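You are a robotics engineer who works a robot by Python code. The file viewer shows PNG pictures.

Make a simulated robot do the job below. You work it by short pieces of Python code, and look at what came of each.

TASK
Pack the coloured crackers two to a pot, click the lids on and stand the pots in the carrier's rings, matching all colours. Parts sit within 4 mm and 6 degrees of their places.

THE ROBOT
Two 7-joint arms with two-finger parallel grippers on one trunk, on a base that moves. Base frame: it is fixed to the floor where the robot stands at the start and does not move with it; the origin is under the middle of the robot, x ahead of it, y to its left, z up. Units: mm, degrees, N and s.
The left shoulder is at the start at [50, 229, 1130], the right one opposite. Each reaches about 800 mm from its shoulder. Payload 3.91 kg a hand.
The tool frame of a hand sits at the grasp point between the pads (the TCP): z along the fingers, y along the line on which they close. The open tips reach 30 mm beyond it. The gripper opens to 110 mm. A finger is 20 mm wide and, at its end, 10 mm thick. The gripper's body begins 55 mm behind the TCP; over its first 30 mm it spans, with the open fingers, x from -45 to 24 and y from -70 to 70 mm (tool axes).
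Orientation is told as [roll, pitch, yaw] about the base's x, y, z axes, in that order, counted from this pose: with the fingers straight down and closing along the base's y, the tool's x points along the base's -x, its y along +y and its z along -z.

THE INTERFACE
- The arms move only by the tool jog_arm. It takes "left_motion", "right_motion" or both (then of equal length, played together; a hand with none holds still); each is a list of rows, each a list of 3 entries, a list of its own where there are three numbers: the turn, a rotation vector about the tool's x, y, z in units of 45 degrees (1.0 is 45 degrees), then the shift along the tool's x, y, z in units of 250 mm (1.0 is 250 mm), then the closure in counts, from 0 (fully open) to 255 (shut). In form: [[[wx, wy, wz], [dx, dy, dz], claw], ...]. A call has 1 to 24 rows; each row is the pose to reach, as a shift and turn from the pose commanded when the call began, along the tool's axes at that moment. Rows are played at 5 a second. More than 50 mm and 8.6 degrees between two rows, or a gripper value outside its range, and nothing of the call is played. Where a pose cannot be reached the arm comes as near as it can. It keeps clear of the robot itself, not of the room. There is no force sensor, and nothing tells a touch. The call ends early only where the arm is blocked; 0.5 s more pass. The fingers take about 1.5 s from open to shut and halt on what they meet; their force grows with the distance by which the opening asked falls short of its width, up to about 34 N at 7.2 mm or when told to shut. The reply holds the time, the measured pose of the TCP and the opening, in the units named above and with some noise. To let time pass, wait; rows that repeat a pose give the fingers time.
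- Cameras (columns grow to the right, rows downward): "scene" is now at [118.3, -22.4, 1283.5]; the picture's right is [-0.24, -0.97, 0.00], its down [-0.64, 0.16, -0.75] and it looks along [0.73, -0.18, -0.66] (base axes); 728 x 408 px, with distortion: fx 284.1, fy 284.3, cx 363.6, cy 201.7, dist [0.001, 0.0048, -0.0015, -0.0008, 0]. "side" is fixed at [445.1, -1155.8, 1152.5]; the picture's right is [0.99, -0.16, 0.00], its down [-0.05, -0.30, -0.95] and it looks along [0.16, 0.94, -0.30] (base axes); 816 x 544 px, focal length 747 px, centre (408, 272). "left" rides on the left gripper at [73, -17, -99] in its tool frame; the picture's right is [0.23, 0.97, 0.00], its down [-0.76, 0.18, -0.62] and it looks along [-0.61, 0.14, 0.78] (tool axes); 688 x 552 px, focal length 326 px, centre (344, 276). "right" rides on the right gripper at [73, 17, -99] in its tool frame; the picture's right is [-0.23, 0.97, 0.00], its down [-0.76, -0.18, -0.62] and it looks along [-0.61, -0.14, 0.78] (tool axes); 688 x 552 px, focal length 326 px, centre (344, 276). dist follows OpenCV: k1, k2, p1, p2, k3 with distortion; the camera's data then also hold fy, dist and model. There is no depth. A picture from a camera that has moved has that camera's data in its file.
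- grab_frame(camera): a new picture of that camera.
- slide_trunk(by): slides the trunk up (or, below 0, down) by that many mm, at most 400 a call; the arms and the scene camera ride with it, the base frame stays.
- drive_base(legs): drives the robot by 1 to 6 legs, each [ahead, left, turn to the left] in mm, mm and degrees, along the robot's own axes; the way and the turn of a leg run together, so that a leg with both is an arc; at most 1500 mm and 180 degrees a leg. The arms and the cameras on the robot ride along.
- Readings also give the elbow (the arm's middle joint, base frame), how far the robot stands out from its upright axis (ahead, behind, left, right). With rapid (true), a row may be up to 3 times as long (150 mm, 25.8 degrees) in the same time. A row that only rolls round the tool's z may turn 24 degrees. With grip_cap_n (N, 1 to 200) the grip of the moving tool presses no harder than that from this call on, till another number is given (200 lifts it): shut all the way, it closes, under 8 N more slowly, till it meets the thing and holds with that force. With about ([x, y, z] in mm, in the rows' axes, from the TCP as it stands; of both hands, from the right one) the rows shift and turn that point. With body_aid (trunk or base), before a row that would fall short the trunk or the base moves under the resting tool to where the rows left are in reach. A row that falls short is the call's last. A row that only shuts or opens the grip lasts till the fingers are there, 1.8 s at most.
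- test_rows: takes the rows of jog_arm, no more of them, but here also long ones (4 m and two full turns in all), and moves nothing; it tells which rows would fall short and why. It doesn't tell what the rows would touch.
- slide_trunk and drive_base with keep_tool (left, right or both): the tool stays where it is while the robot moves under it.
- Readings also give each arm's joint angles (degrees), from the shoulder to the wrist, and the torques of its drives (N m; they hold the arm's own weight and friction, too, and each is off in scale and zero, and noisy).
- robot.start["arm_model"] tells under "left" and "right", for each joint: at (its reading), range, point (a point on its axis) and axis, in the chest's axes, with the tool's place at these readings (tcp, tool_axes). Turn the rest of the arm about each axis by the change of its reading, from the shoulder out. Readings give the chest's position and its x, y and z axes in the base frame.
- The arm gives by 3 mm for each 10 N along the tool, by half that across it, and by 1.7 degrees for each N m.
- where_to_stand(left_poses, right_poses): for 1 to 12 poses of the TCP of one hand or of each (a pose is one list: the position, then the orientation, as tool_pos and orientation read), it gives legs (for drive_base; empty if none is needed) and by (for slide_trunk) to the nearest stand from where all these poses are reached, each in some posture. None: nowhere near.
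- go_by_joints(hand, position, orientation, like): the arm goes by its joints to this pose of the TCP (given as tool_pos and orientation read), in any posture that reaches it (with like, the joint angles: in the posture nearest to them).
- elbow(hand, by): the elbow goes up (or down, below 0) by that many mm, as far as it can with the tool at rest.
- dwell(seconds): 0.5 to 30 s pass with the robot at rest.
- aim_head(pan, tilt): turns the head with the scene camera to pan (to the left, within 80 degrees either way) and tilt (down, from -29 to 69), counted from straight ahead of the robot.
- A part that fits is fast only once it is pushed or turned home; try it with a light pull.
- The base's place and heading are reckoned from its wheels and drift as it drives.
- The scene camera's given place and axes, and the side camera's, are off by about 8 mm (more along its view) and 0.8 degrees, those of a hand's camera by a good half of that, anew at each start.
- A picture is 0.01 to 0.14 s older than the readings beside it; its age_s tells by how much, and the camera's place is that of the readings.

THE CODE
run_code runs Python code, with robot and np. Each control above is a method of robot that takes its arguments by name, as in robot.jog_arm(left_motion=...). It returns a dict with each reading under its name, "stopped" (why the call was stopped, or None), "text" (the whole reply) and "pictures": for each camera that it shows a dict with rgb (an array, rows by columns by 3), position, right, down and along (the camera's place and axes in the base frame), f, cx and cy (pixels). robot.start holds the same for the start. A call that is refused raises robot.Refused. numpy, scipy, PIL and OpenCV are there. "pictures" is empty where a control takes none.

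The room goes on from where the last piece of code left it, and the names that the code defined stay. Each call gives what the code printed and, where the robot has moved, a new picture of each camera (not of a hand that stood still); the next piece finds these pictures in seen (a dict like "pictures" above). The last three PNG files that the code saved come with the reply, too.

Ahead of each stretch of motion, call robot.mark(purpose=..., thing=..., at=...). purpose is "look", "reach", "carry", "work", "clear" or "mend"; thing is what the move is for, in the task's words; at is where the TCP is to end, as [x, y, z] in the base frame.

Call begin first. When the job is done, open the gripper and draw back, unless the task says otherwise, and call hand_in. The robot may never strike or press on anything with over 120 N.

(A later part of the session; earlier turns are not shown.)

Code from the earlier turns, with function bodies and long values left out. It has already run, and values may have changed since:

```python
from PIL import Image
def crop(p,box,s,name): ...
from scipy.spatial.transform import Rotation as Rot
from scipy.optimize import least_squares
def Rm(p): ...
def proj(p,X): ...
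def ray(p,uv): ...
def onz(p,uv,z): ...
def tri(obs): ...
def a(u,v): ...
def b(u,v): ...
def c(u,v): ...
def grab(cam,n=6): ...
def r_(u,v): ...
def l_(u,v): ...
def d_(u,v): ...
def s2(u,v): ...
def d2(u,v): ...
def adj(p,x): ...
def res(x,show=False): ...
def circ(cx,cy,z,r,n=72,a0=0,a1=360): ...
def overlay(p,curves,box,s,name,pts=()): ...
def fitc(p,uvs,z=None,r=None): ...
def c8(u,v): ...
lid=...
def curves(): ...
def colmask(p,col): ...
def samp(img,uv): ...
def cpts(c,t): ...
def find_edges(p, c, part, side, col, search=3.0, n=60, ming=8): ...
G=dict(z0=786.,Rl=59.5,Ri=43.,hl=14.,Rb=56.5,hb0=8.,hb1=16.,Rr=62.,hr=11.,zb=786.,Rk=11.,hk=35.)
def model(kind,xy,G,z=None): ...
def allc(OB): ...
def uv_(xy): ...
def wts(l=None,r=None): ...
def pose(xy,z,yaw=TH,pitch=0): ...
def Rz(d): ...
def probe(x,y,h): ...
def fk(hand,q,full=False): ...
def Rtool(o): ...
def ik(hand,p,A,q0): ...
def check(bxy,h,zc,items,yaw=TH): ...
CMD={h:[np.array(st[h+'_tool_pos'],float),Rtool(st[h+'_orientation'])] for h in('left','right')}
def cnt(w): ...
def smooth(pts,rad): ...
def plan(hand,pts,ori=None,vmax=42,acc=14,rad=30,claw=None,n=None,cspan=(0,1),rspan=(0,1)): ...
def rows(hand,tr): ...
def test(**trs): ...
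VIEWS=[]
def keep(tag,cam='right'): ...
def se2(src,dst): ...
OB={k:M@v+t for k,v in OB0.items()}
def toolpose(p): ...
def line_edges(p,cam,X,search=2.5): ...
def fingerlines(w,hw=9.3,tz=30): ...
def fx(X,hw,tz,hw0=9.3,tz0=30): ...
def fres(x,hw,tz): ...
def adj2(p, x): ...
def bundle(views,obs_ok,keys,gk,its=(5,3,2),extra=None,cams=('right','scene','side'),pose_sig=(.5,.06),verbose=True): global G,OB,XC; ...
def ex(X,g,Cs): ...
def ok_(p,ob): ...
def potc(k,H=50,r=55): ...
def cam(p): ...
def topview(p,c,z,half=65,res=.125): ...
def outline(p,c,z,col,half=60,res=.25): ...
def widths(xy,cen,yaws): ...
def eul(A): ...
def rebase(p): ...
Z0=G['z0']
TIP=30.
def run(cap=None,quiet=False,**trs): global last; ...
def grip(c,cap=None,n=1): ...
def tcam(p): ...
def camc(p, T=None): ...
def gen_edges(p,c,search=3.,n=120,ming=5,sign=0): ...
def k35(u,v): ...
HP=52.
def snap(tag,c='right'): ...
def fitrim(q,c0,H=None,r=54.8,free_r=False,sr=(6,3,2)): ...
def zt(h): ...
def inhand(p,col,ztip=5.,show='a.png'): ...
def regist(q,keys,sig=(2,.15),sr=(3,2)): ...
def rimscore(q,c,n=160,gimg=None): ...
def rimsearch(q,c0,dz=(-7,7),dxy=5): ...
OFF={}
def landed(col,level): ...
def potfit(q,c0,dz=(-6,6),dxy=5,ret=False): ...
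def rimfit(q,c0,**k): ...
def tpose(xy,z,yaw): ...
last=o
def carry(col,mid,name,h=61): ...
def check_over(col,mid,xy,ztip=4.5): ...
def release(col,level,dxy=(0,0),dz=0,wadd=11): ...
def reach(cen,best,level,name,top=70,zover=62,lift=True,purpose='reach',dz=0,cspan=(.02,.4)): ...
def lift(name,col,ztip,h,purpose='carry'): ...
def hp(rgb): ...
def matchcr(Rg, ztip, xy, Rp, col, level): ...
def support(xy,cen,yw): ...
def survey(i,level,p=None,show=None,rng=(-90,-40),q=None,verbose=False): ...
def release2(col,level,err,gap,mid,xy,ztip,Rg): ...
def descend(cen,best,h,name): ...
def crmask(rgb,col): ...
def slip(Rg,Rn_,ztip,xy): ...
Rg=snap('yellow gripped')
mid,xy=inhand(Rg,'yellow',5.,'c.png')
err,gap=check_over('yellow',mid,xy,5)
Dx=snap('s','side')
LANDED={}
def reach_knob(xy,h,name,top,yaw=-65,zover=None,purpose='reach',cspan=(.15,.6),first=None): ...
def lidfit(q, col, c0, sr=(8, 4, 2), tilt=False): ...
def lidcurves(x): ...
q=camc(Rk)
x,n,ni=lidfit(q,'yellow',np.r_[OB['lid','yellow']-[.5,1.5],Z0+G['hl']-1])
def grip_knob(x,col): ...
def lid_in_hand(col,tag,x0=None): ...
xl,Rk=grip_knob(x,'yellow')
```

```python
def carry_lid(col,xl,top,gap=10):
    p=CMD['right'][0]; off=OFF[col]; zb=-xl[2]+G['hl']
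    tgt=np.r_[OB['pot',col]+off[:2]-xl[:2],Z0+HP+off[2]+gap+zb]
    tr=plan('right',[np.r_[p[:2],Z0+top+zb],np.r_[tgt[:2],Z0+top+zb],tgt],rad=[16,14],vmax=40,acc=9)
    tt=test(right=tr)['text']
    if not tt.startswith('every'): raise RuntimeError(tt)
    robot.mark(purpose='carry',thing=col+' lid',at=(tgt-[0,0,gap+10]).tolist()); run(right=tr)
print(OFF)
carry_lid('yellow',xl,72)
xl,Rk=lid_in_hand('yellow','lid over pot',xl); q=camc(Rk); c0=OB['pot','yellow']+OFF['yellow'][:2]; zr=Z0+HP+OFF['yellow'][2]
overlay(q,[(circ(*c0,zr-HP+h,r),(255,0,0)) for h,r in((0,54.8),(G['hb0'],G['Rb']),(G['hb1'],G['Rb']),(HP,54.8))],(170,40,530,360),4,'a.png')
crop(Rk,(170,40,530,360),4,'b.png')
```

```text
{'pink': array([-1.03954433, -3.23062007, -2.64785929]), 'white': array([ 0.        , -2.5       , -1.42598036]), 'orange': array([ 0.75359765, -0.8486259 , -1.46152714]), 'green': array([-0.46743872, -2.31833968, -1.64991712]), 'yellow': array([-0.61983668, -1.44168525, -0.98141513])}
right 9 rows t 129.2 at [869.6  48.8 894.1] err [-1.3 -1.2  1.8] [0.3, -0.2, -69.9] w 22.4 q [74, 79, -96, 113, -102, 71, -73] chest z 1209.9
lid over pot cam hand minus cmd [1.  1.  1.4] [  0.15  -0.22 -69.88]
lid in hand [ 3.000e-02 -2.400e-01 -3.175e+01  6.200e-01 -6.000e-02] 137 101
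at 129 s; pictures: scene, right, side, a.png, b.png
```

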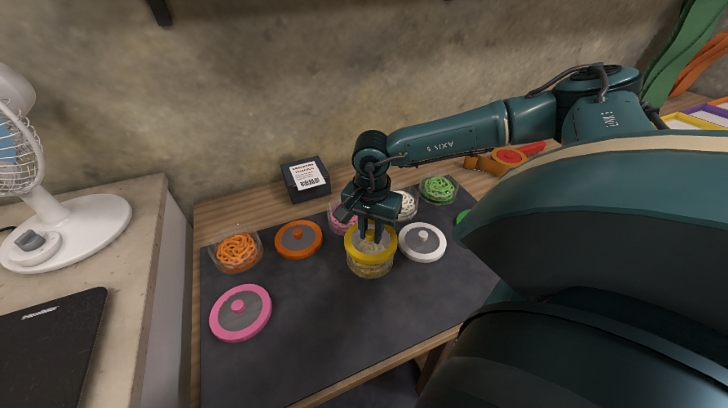

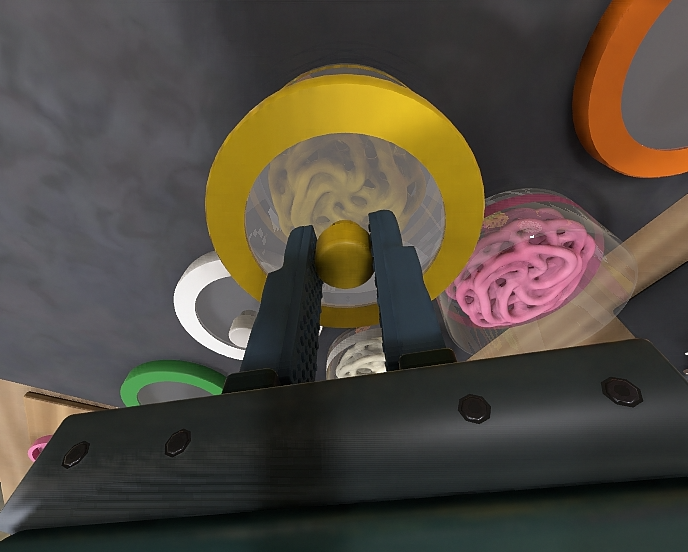

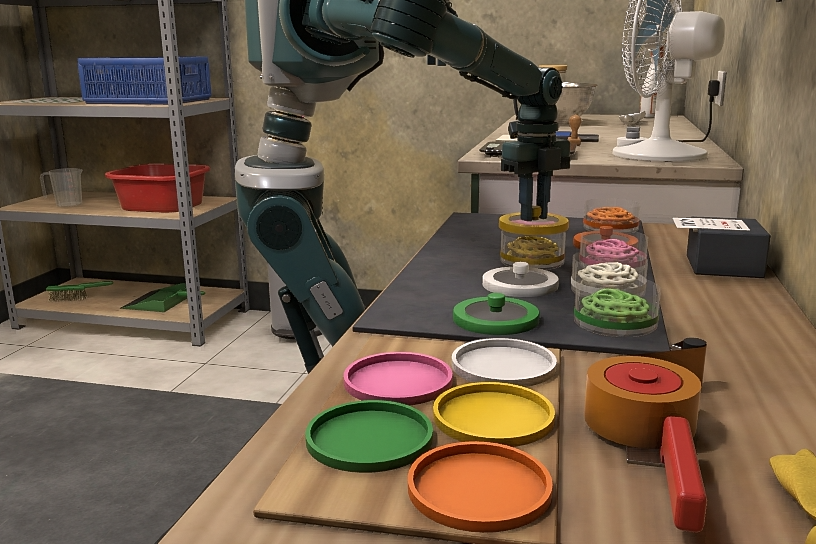

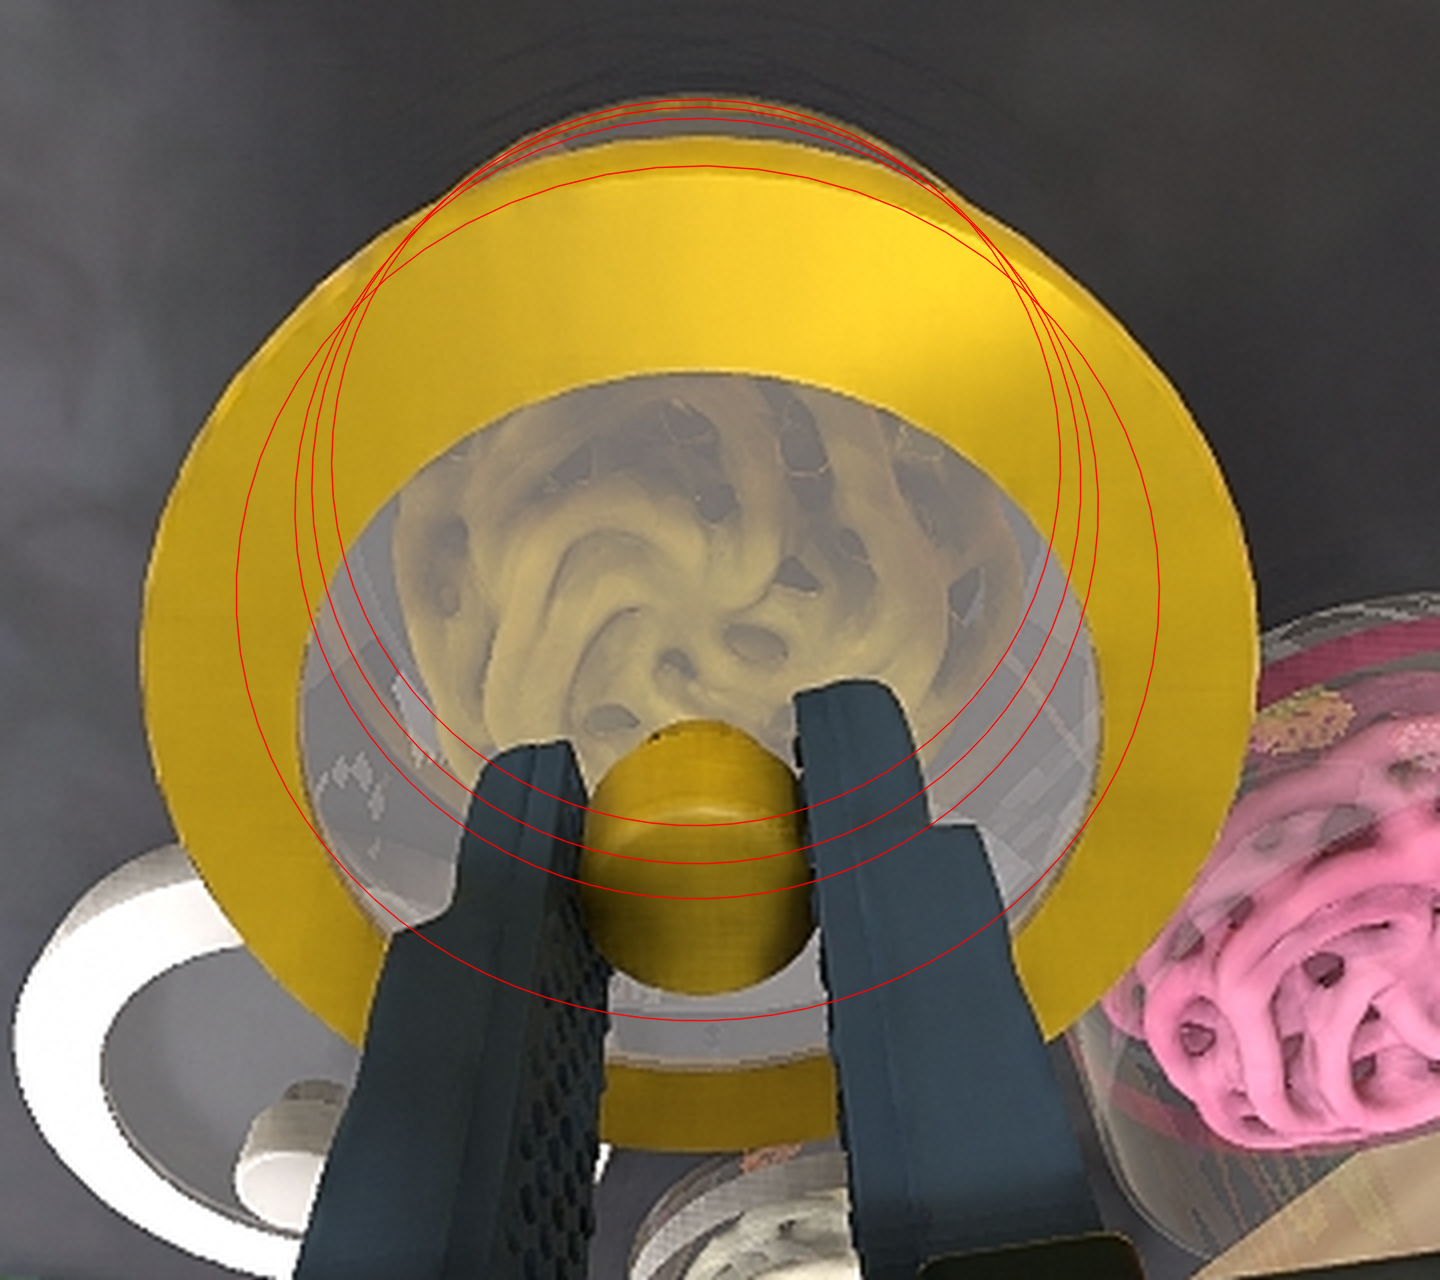

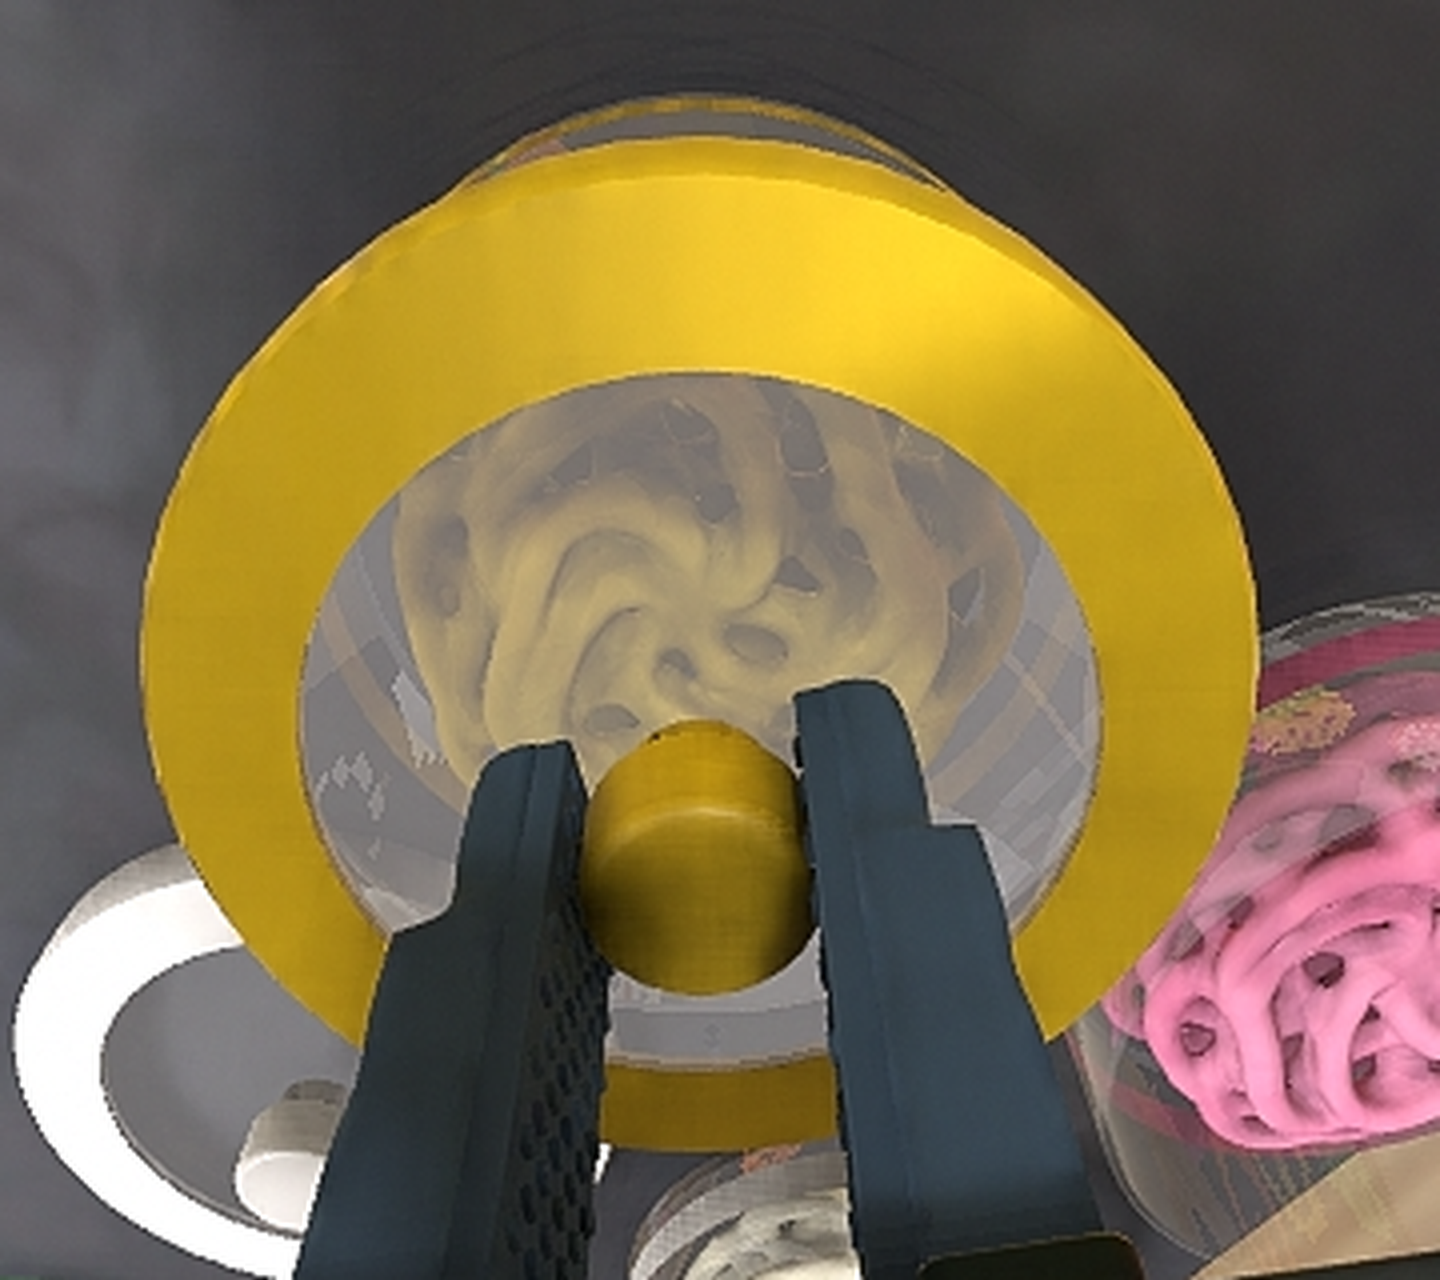

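```python
import inspect
Rk=snap('yl hover'); Image.fromarray(Rk['rgb']).resize((1376,1104),Image.LANCZOS).save('a.png')
Sd=snap('yl hover','side'); Image.fromarray(Sd['rgb']).save('b.png')
Sc=snap('yl hover','scene'); Image.fromarray(Sc['rgb']).resize((1456,816),Image.LANCZOS).save('c.png')
```

```text
yl hover cam hand minus cmd [1.  1.  1.4] [  0.15  -0.22 -69.88]
at 129 s; pictures: a.png, b.png, c.png
```

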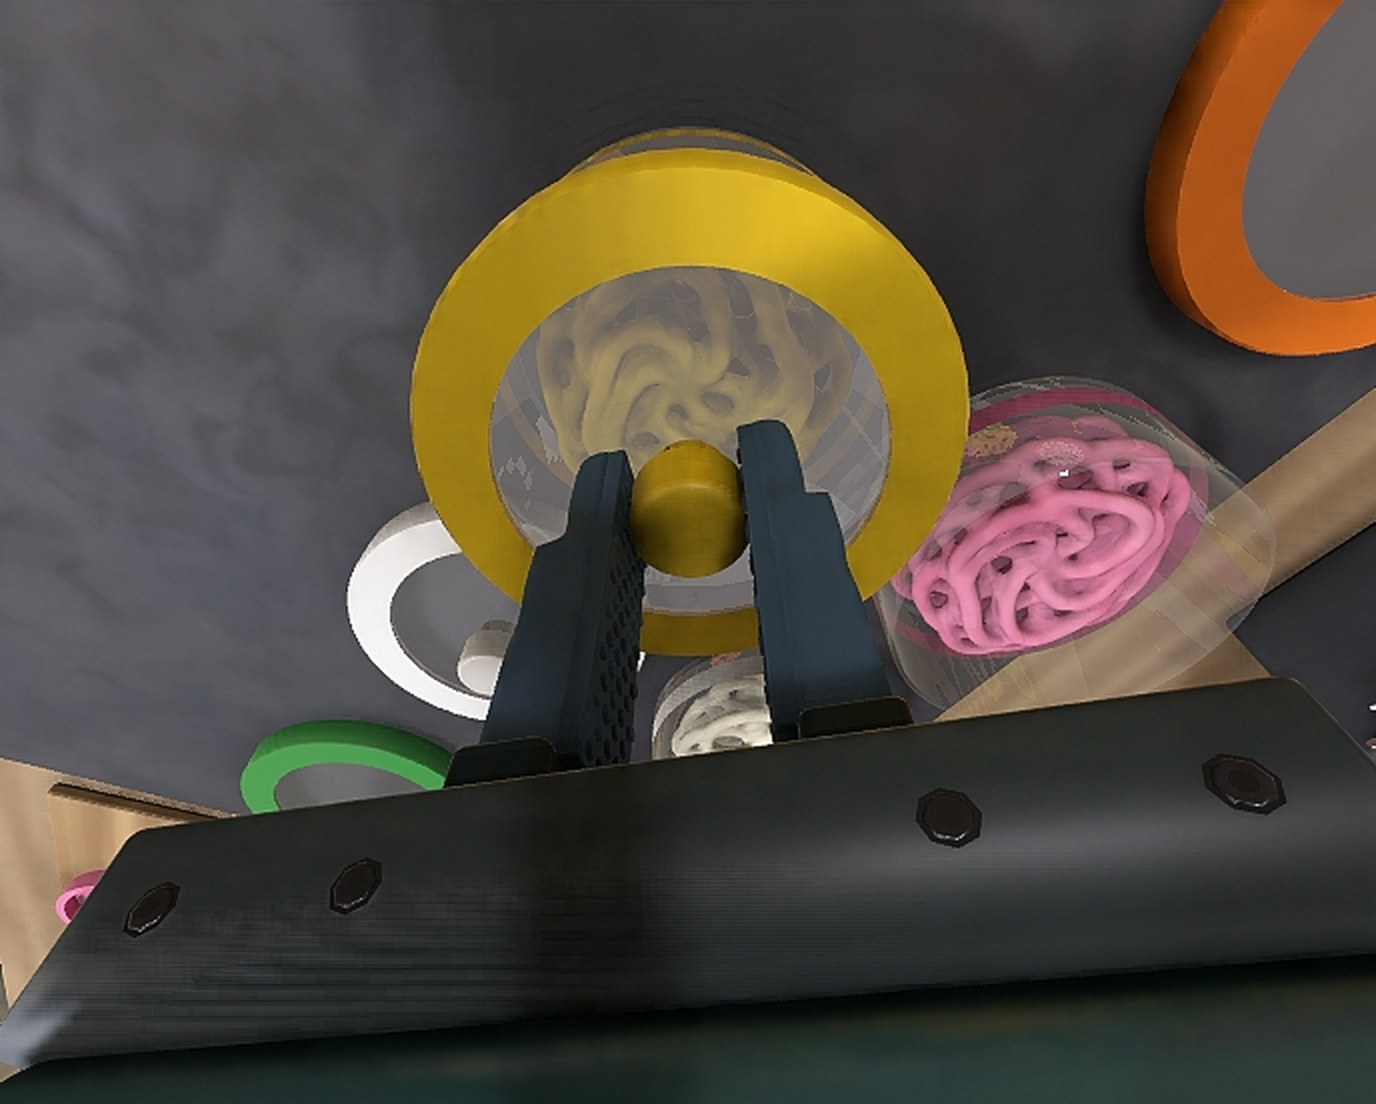

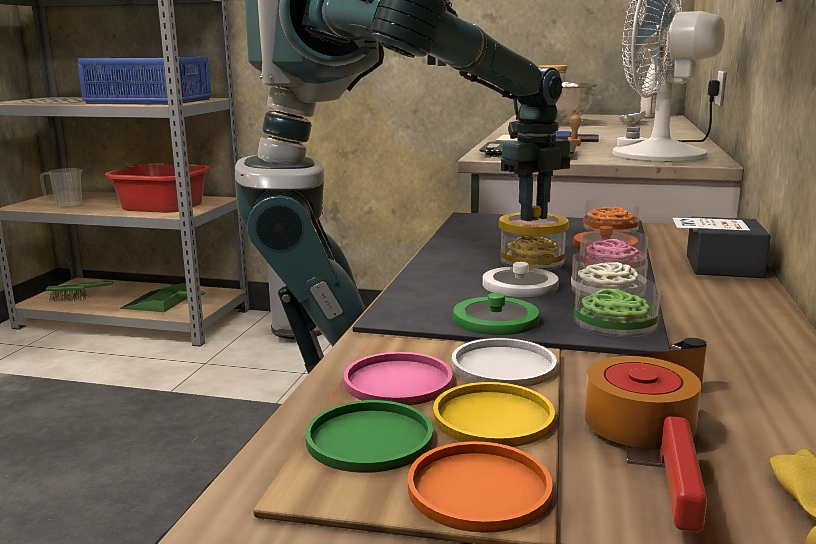

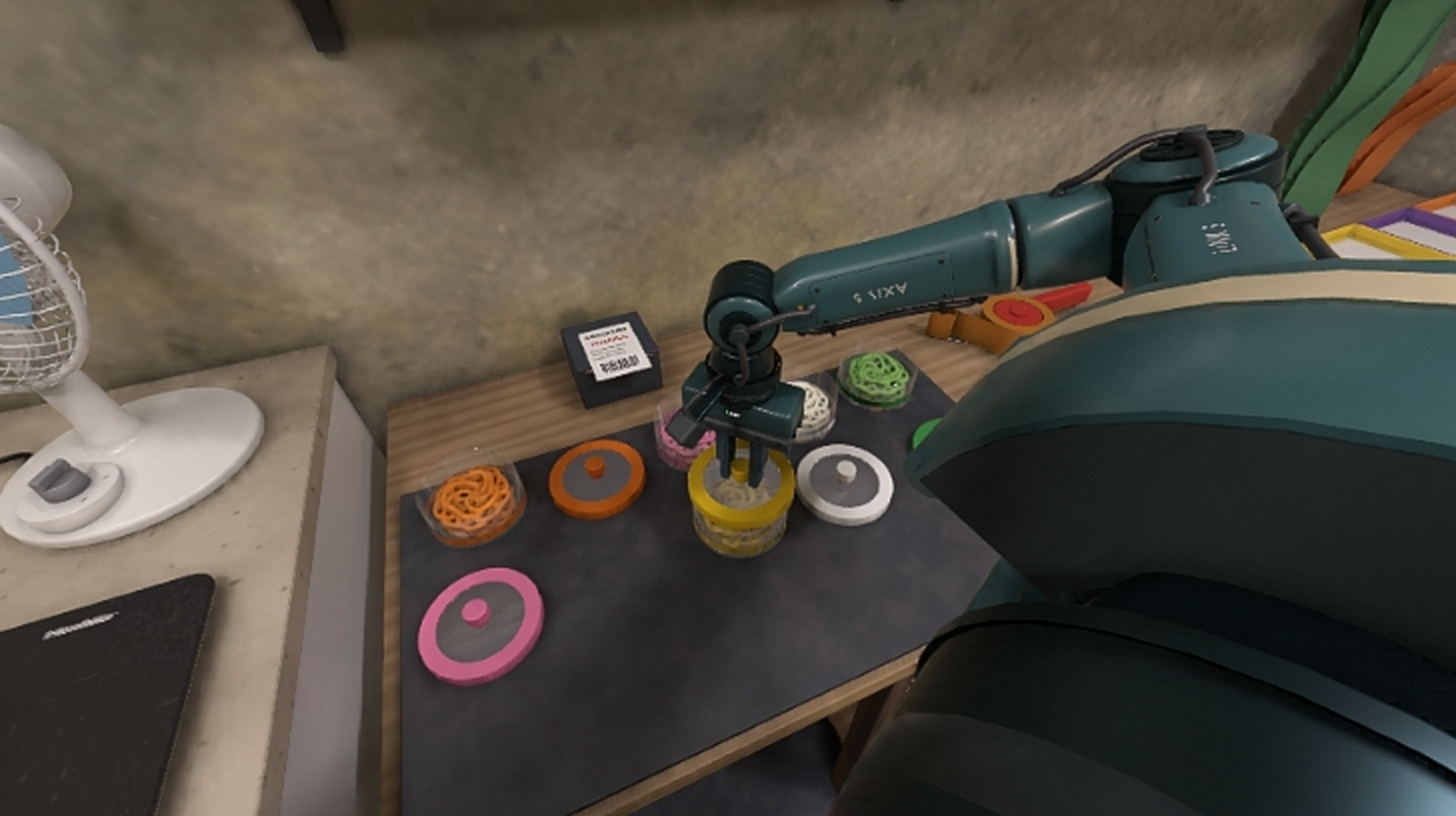

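```python
q=camc(Rk)
keys=[('lid','orange'),('lid','white'),('lid','green'),('pot','pink'),('pot','yellow')]
qq,x=regist(q,keys); print(x.round(2))
c=OB['pot','yellow']
xl,_=lid_in_hand('yellow','x',xl)
# lid centre in registered frame
ql=qq; lc,n,ni=lidfit(qq,'yellow',Rk['cmd']+xl[:3],sr=(4,2),tilt=True); print('lid in registered frame',lc.round(2),'pot',c)
cv=[circ(*c,Z0+h,r) for h,r in((G['hb0'],G['Rb']),(G['hb1'],G['Rb']),(HP,54.8),(0,54.8))]
overlay(qq,cv,(190,30,500,340),4,'a.png'); crop(Rk,(190,30,500,340),4,'b.png')
crop(Sd,(470,180,600,290),9,'c.png')
```

```text
[ 0.13  0.06 -1.64  0.14 -0.08 -0.12]
x cam hand minus cmd [1.  1.  1.4] [  0.15  -0.22 -69.88]
lid in hand [ 3.00e-02 -2.30e-01 -3.17e+01  6.10e-01 -7.00e-02] 138 101
lid in registered frame [ 8.7118e+02  5.0460e+01  8.6199e+02  4.9000e-01 -2.0000e-01] pot [871.5  51.2]
at 129 s; pictures: a.png, b.png, c.png
```

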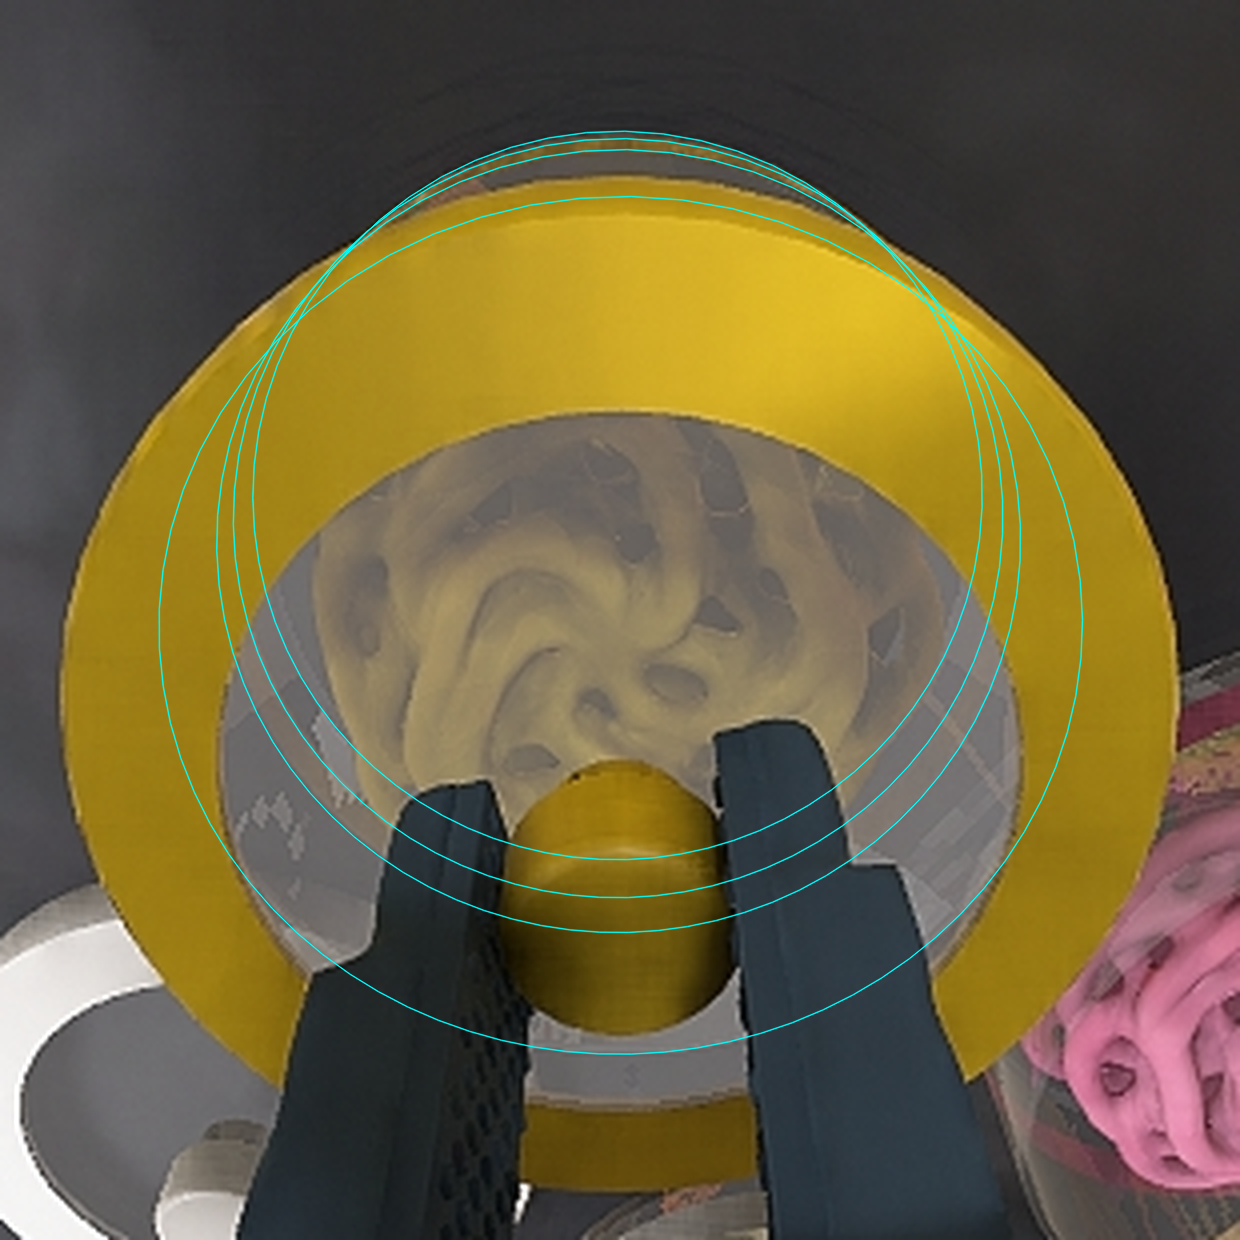

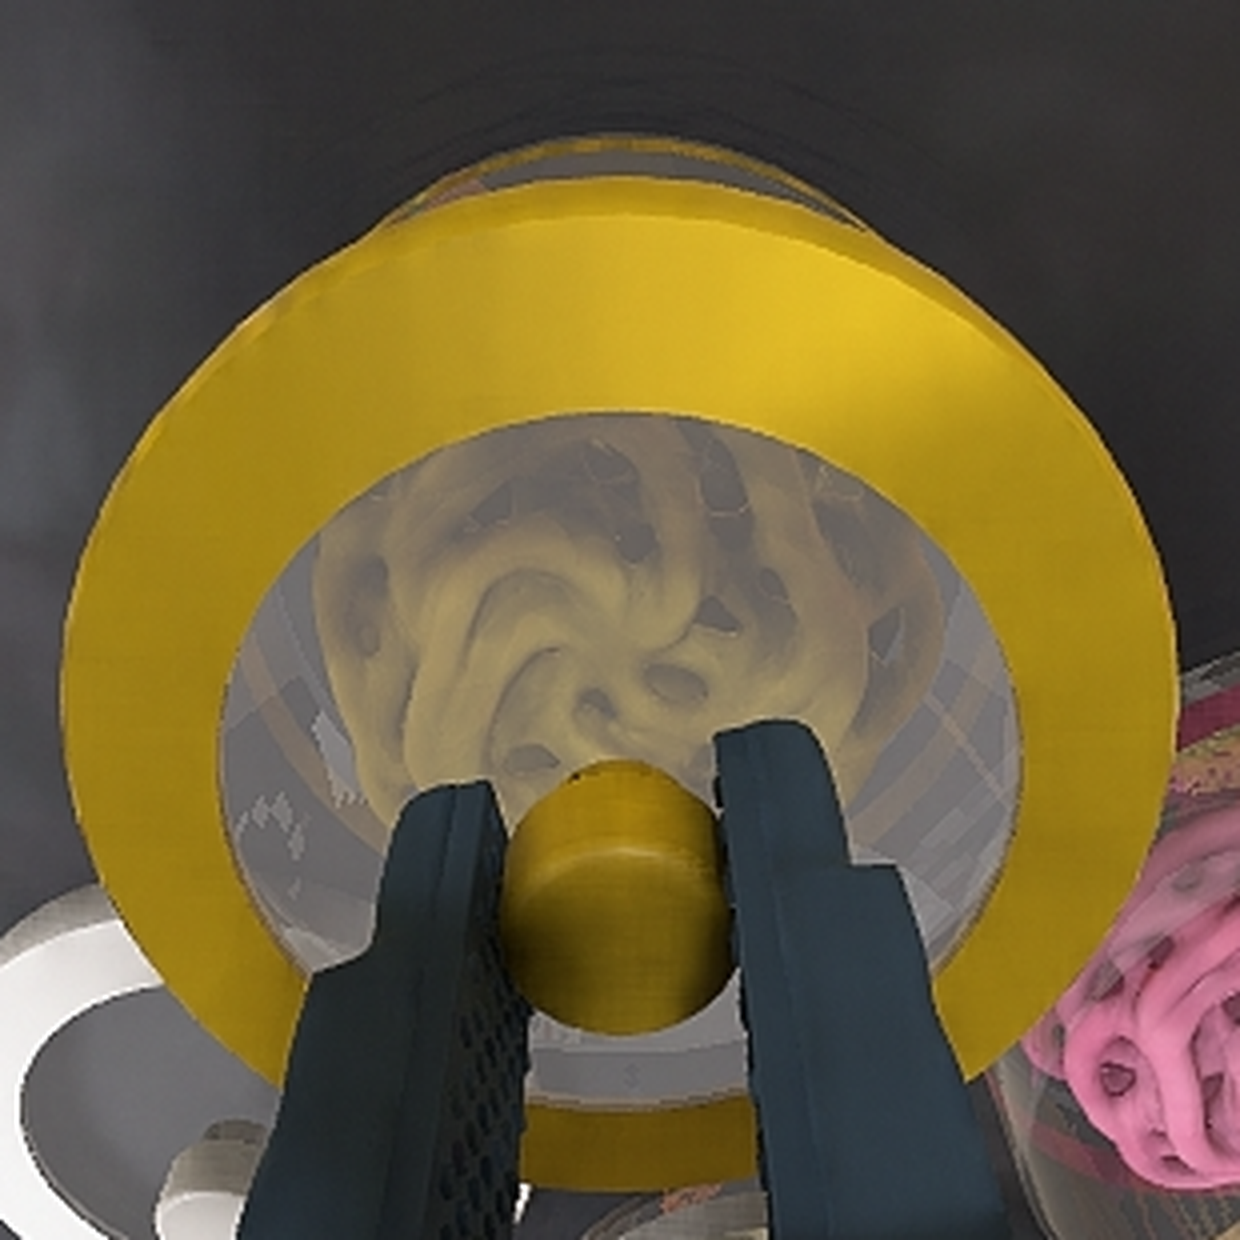

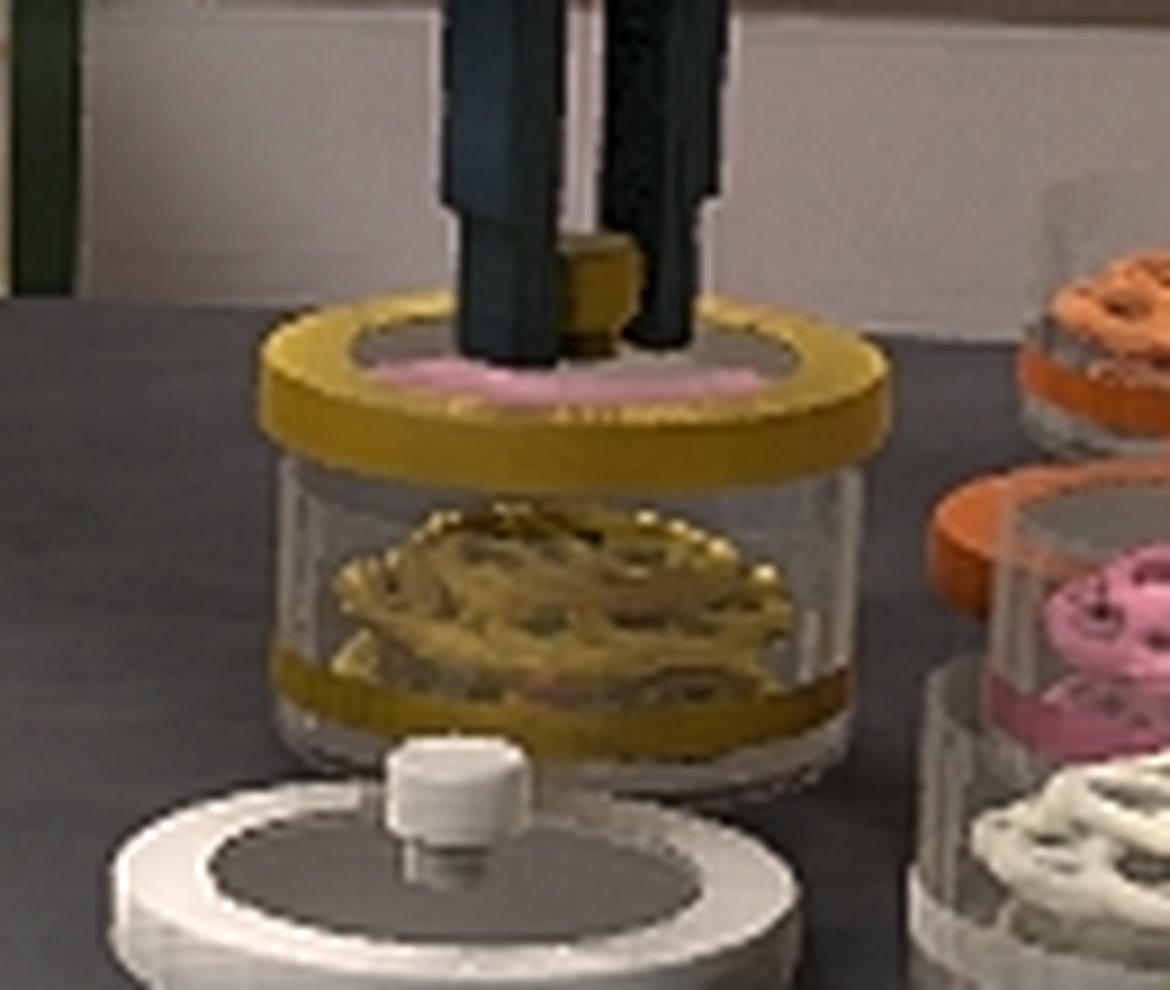

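```python
def regq(Rk,keys):
    qq,x=regist(camc(Rk),keys,sig=(4,.3),sr=(5,3,2)); return qq,x
def torq(o=None):
    o=o or last
    return np.array([v for k,v in o.items() if k.startswith('right') and 'torque' in k][0])
print([k for k in last if 'right' in k]); T0=torq(); print(T0)
p=CMD['right'][0].copy(); tgt=p+[.3,.6,-20.5]
robot.mark(purpose='carry',thing='yellow lid',at=tgt.tolist())
o=run(right=plan('right',[p+[.3,.6,-5],tgt],vmax=5,acc=3,rad=3))
print(torq()-T0)
Rk=snap('yl set'); qq,x=regq(Rk,keys); print(x.round(2))
lc,n,ni=lidfit(qq,'yellow',Rk['cmd']+xl[:3],sr=(6,4,2),tilt=True); print('lid',np.round(lc,2).tolist(),'top above mat',lc[2]-Z0)
xl2,_=lid_in_hand('yellow','x',xl)
Sd=snap('yl set','side'); crop(Sd,(470,180,600,290),9,'c.png'); crop(Rk,(190,30,500,340),4,'b.png')
```

```text
['right_tool_pos', 'right_orientation', 'right_gripper_width', 'right_joint angles', 'right_joint torques', 'right_elbow', "right joints allow a turn about the tool's z of"]
[ 7.27  3.67  5.1   1.88 -0.1  -0.18 -0.16]
right 5 rows t 130.3 at [871.4  51.9 875. ] err [0.2 1.3 3.2] [0.3, -0.2, -69.9] w 22.4 q [72, 77, -97, 111, -104, 68, -72] chest z 1209.9
[-0.5   0.52 -1.07 -0.26  0.07  0.01 -0.08]
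yl set cam hand minus cmd [1.4 1.9 3.6] [  0.1   -0.21 -69.9 ]
[-1.29 -0.96 -3.15  0.35 -0.54 -0.21]
lid [871.06, 52.38, 842.54, 0.46, -0.73] top above mat 55.90926598090823
x cam hand minus cmd [1.4 1.9 3.6] [  0.1   -0.21 -69.9 ]
lid in hand [ 2.000e-02 -1.900e-01 -3.155e+01  7.400e-01 -1.100e-01] 139 99
at 130 s; pictures: scene, right, side, c.png, b.png
```

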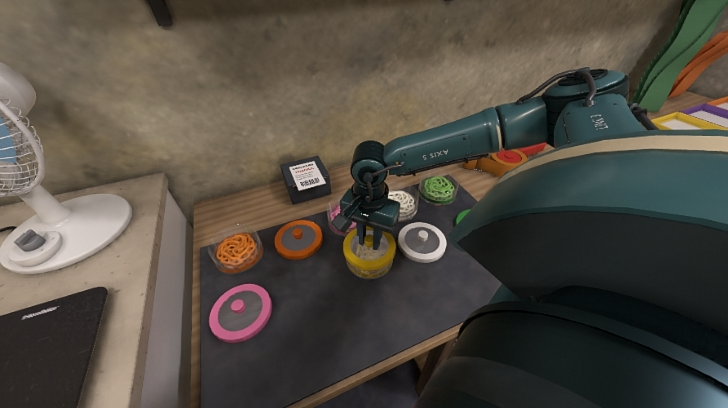

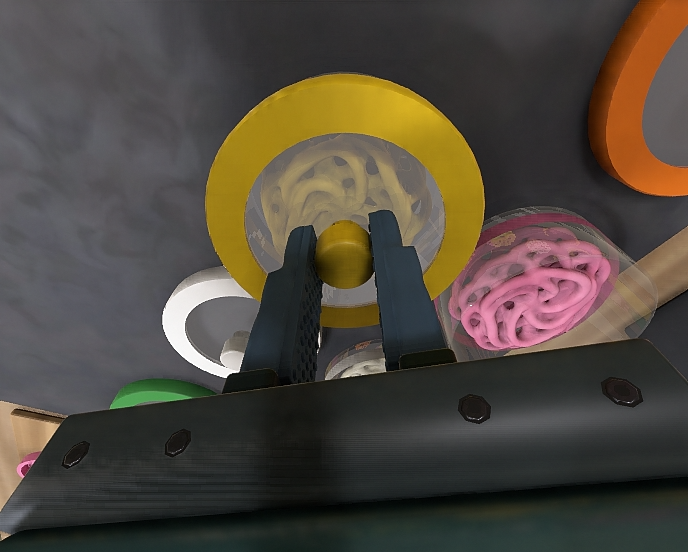

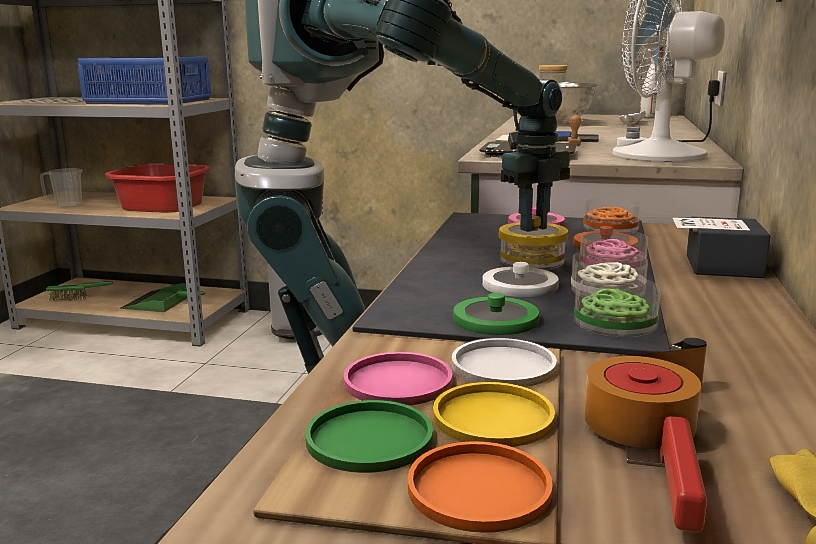

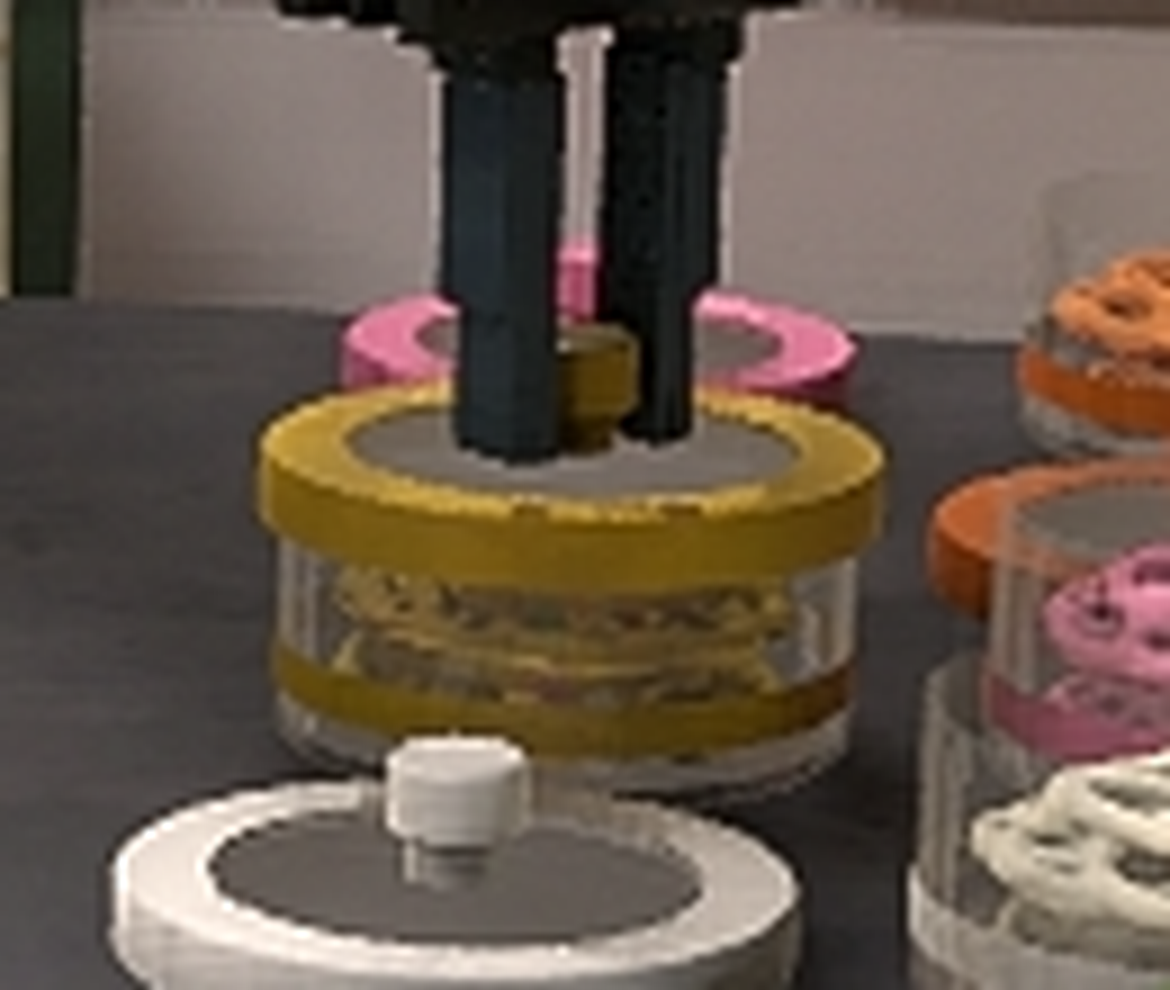

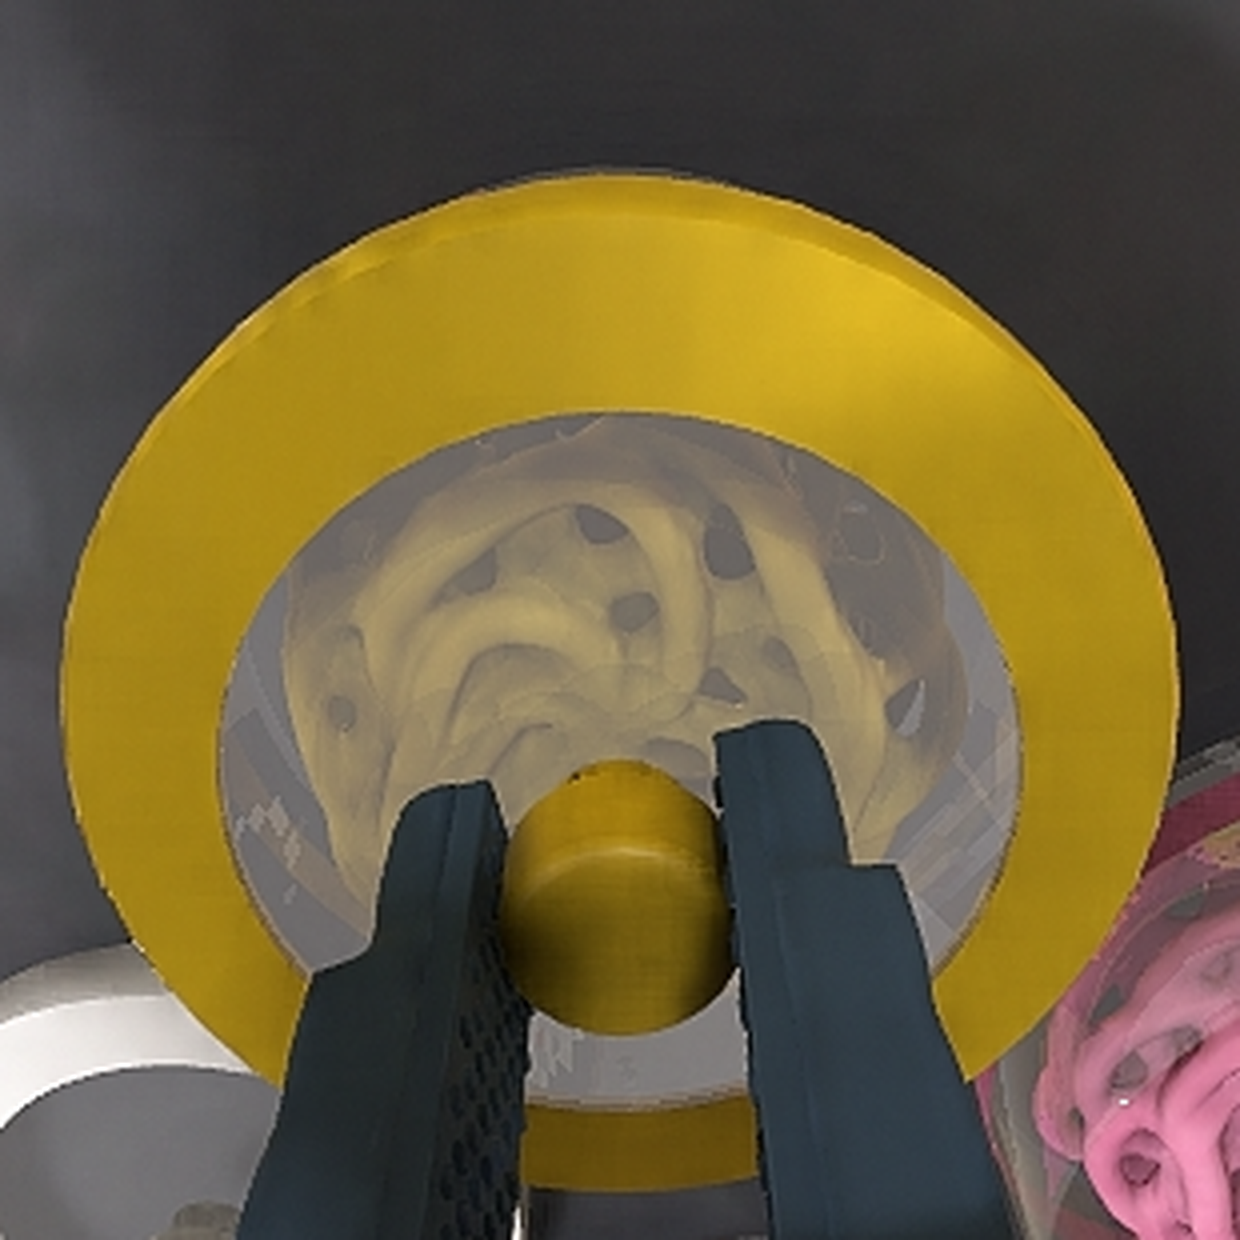

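```python
pset=CMD['right'][0].copy(); tgt=pset-[0,0,6.5]
robot.mark(purpose='work',thing='yellow lid',at=(pset).tolist())
o=run(right=plan('right',[tgt],vmax=2.5,acc=2.5))
print(torq()-T0)
Rk=snap('yl press'); qq,x=regq(Rk,keys); print(x.round(2))
lc,n,ni=lidfit(qq,'yellow',np.r_[OB['pot','yellow'],Z0+55],sr=(6,4,2),tilt=True); print('lid',np.round(lc,2).tolist(),'top above mat',lc[2]-Z0)
xl2,_=lid_in_hand('yellow','x',xl)
Sd=snap('yl set','side'); crop(Sd,(470,180,600,290),9,'c.png'); crop(Rk,(190,30,500,340),4,'b.png')
```

```text
right 3 rows t 131.1 at [870.1  53.  873.9] err [-1.1  2.4  8.6] [0.2, -0.2, -69.9] w 22.4 q [72, 76, -98, 110, -104, 68, -72] chest z 1213.0
[-3.62 -0.97 -3.6  -1.07 -0.1  -0.5  -0.06]
yl press cam hand minus cmd [1.4 2.2 7.3] [  0.1   -0.2  -69.87]
[ 1.49  2.73 -5.12  0.1   0.35  0.16]
lid [871.6, 51.3, 839.38, 0.57, 0.32] top above mat 52.75418112605314
x cam hand minus cmd [1.4 2.2 7.3] [  0.1   -0.2  -69.87]
lid in hand [-2.00e-02 -2.20e-01 -3.17e+01  7.00e-01 -4.00e-02] 137 95
at 131 s; pictures: scene, side, c.png, b.png
```

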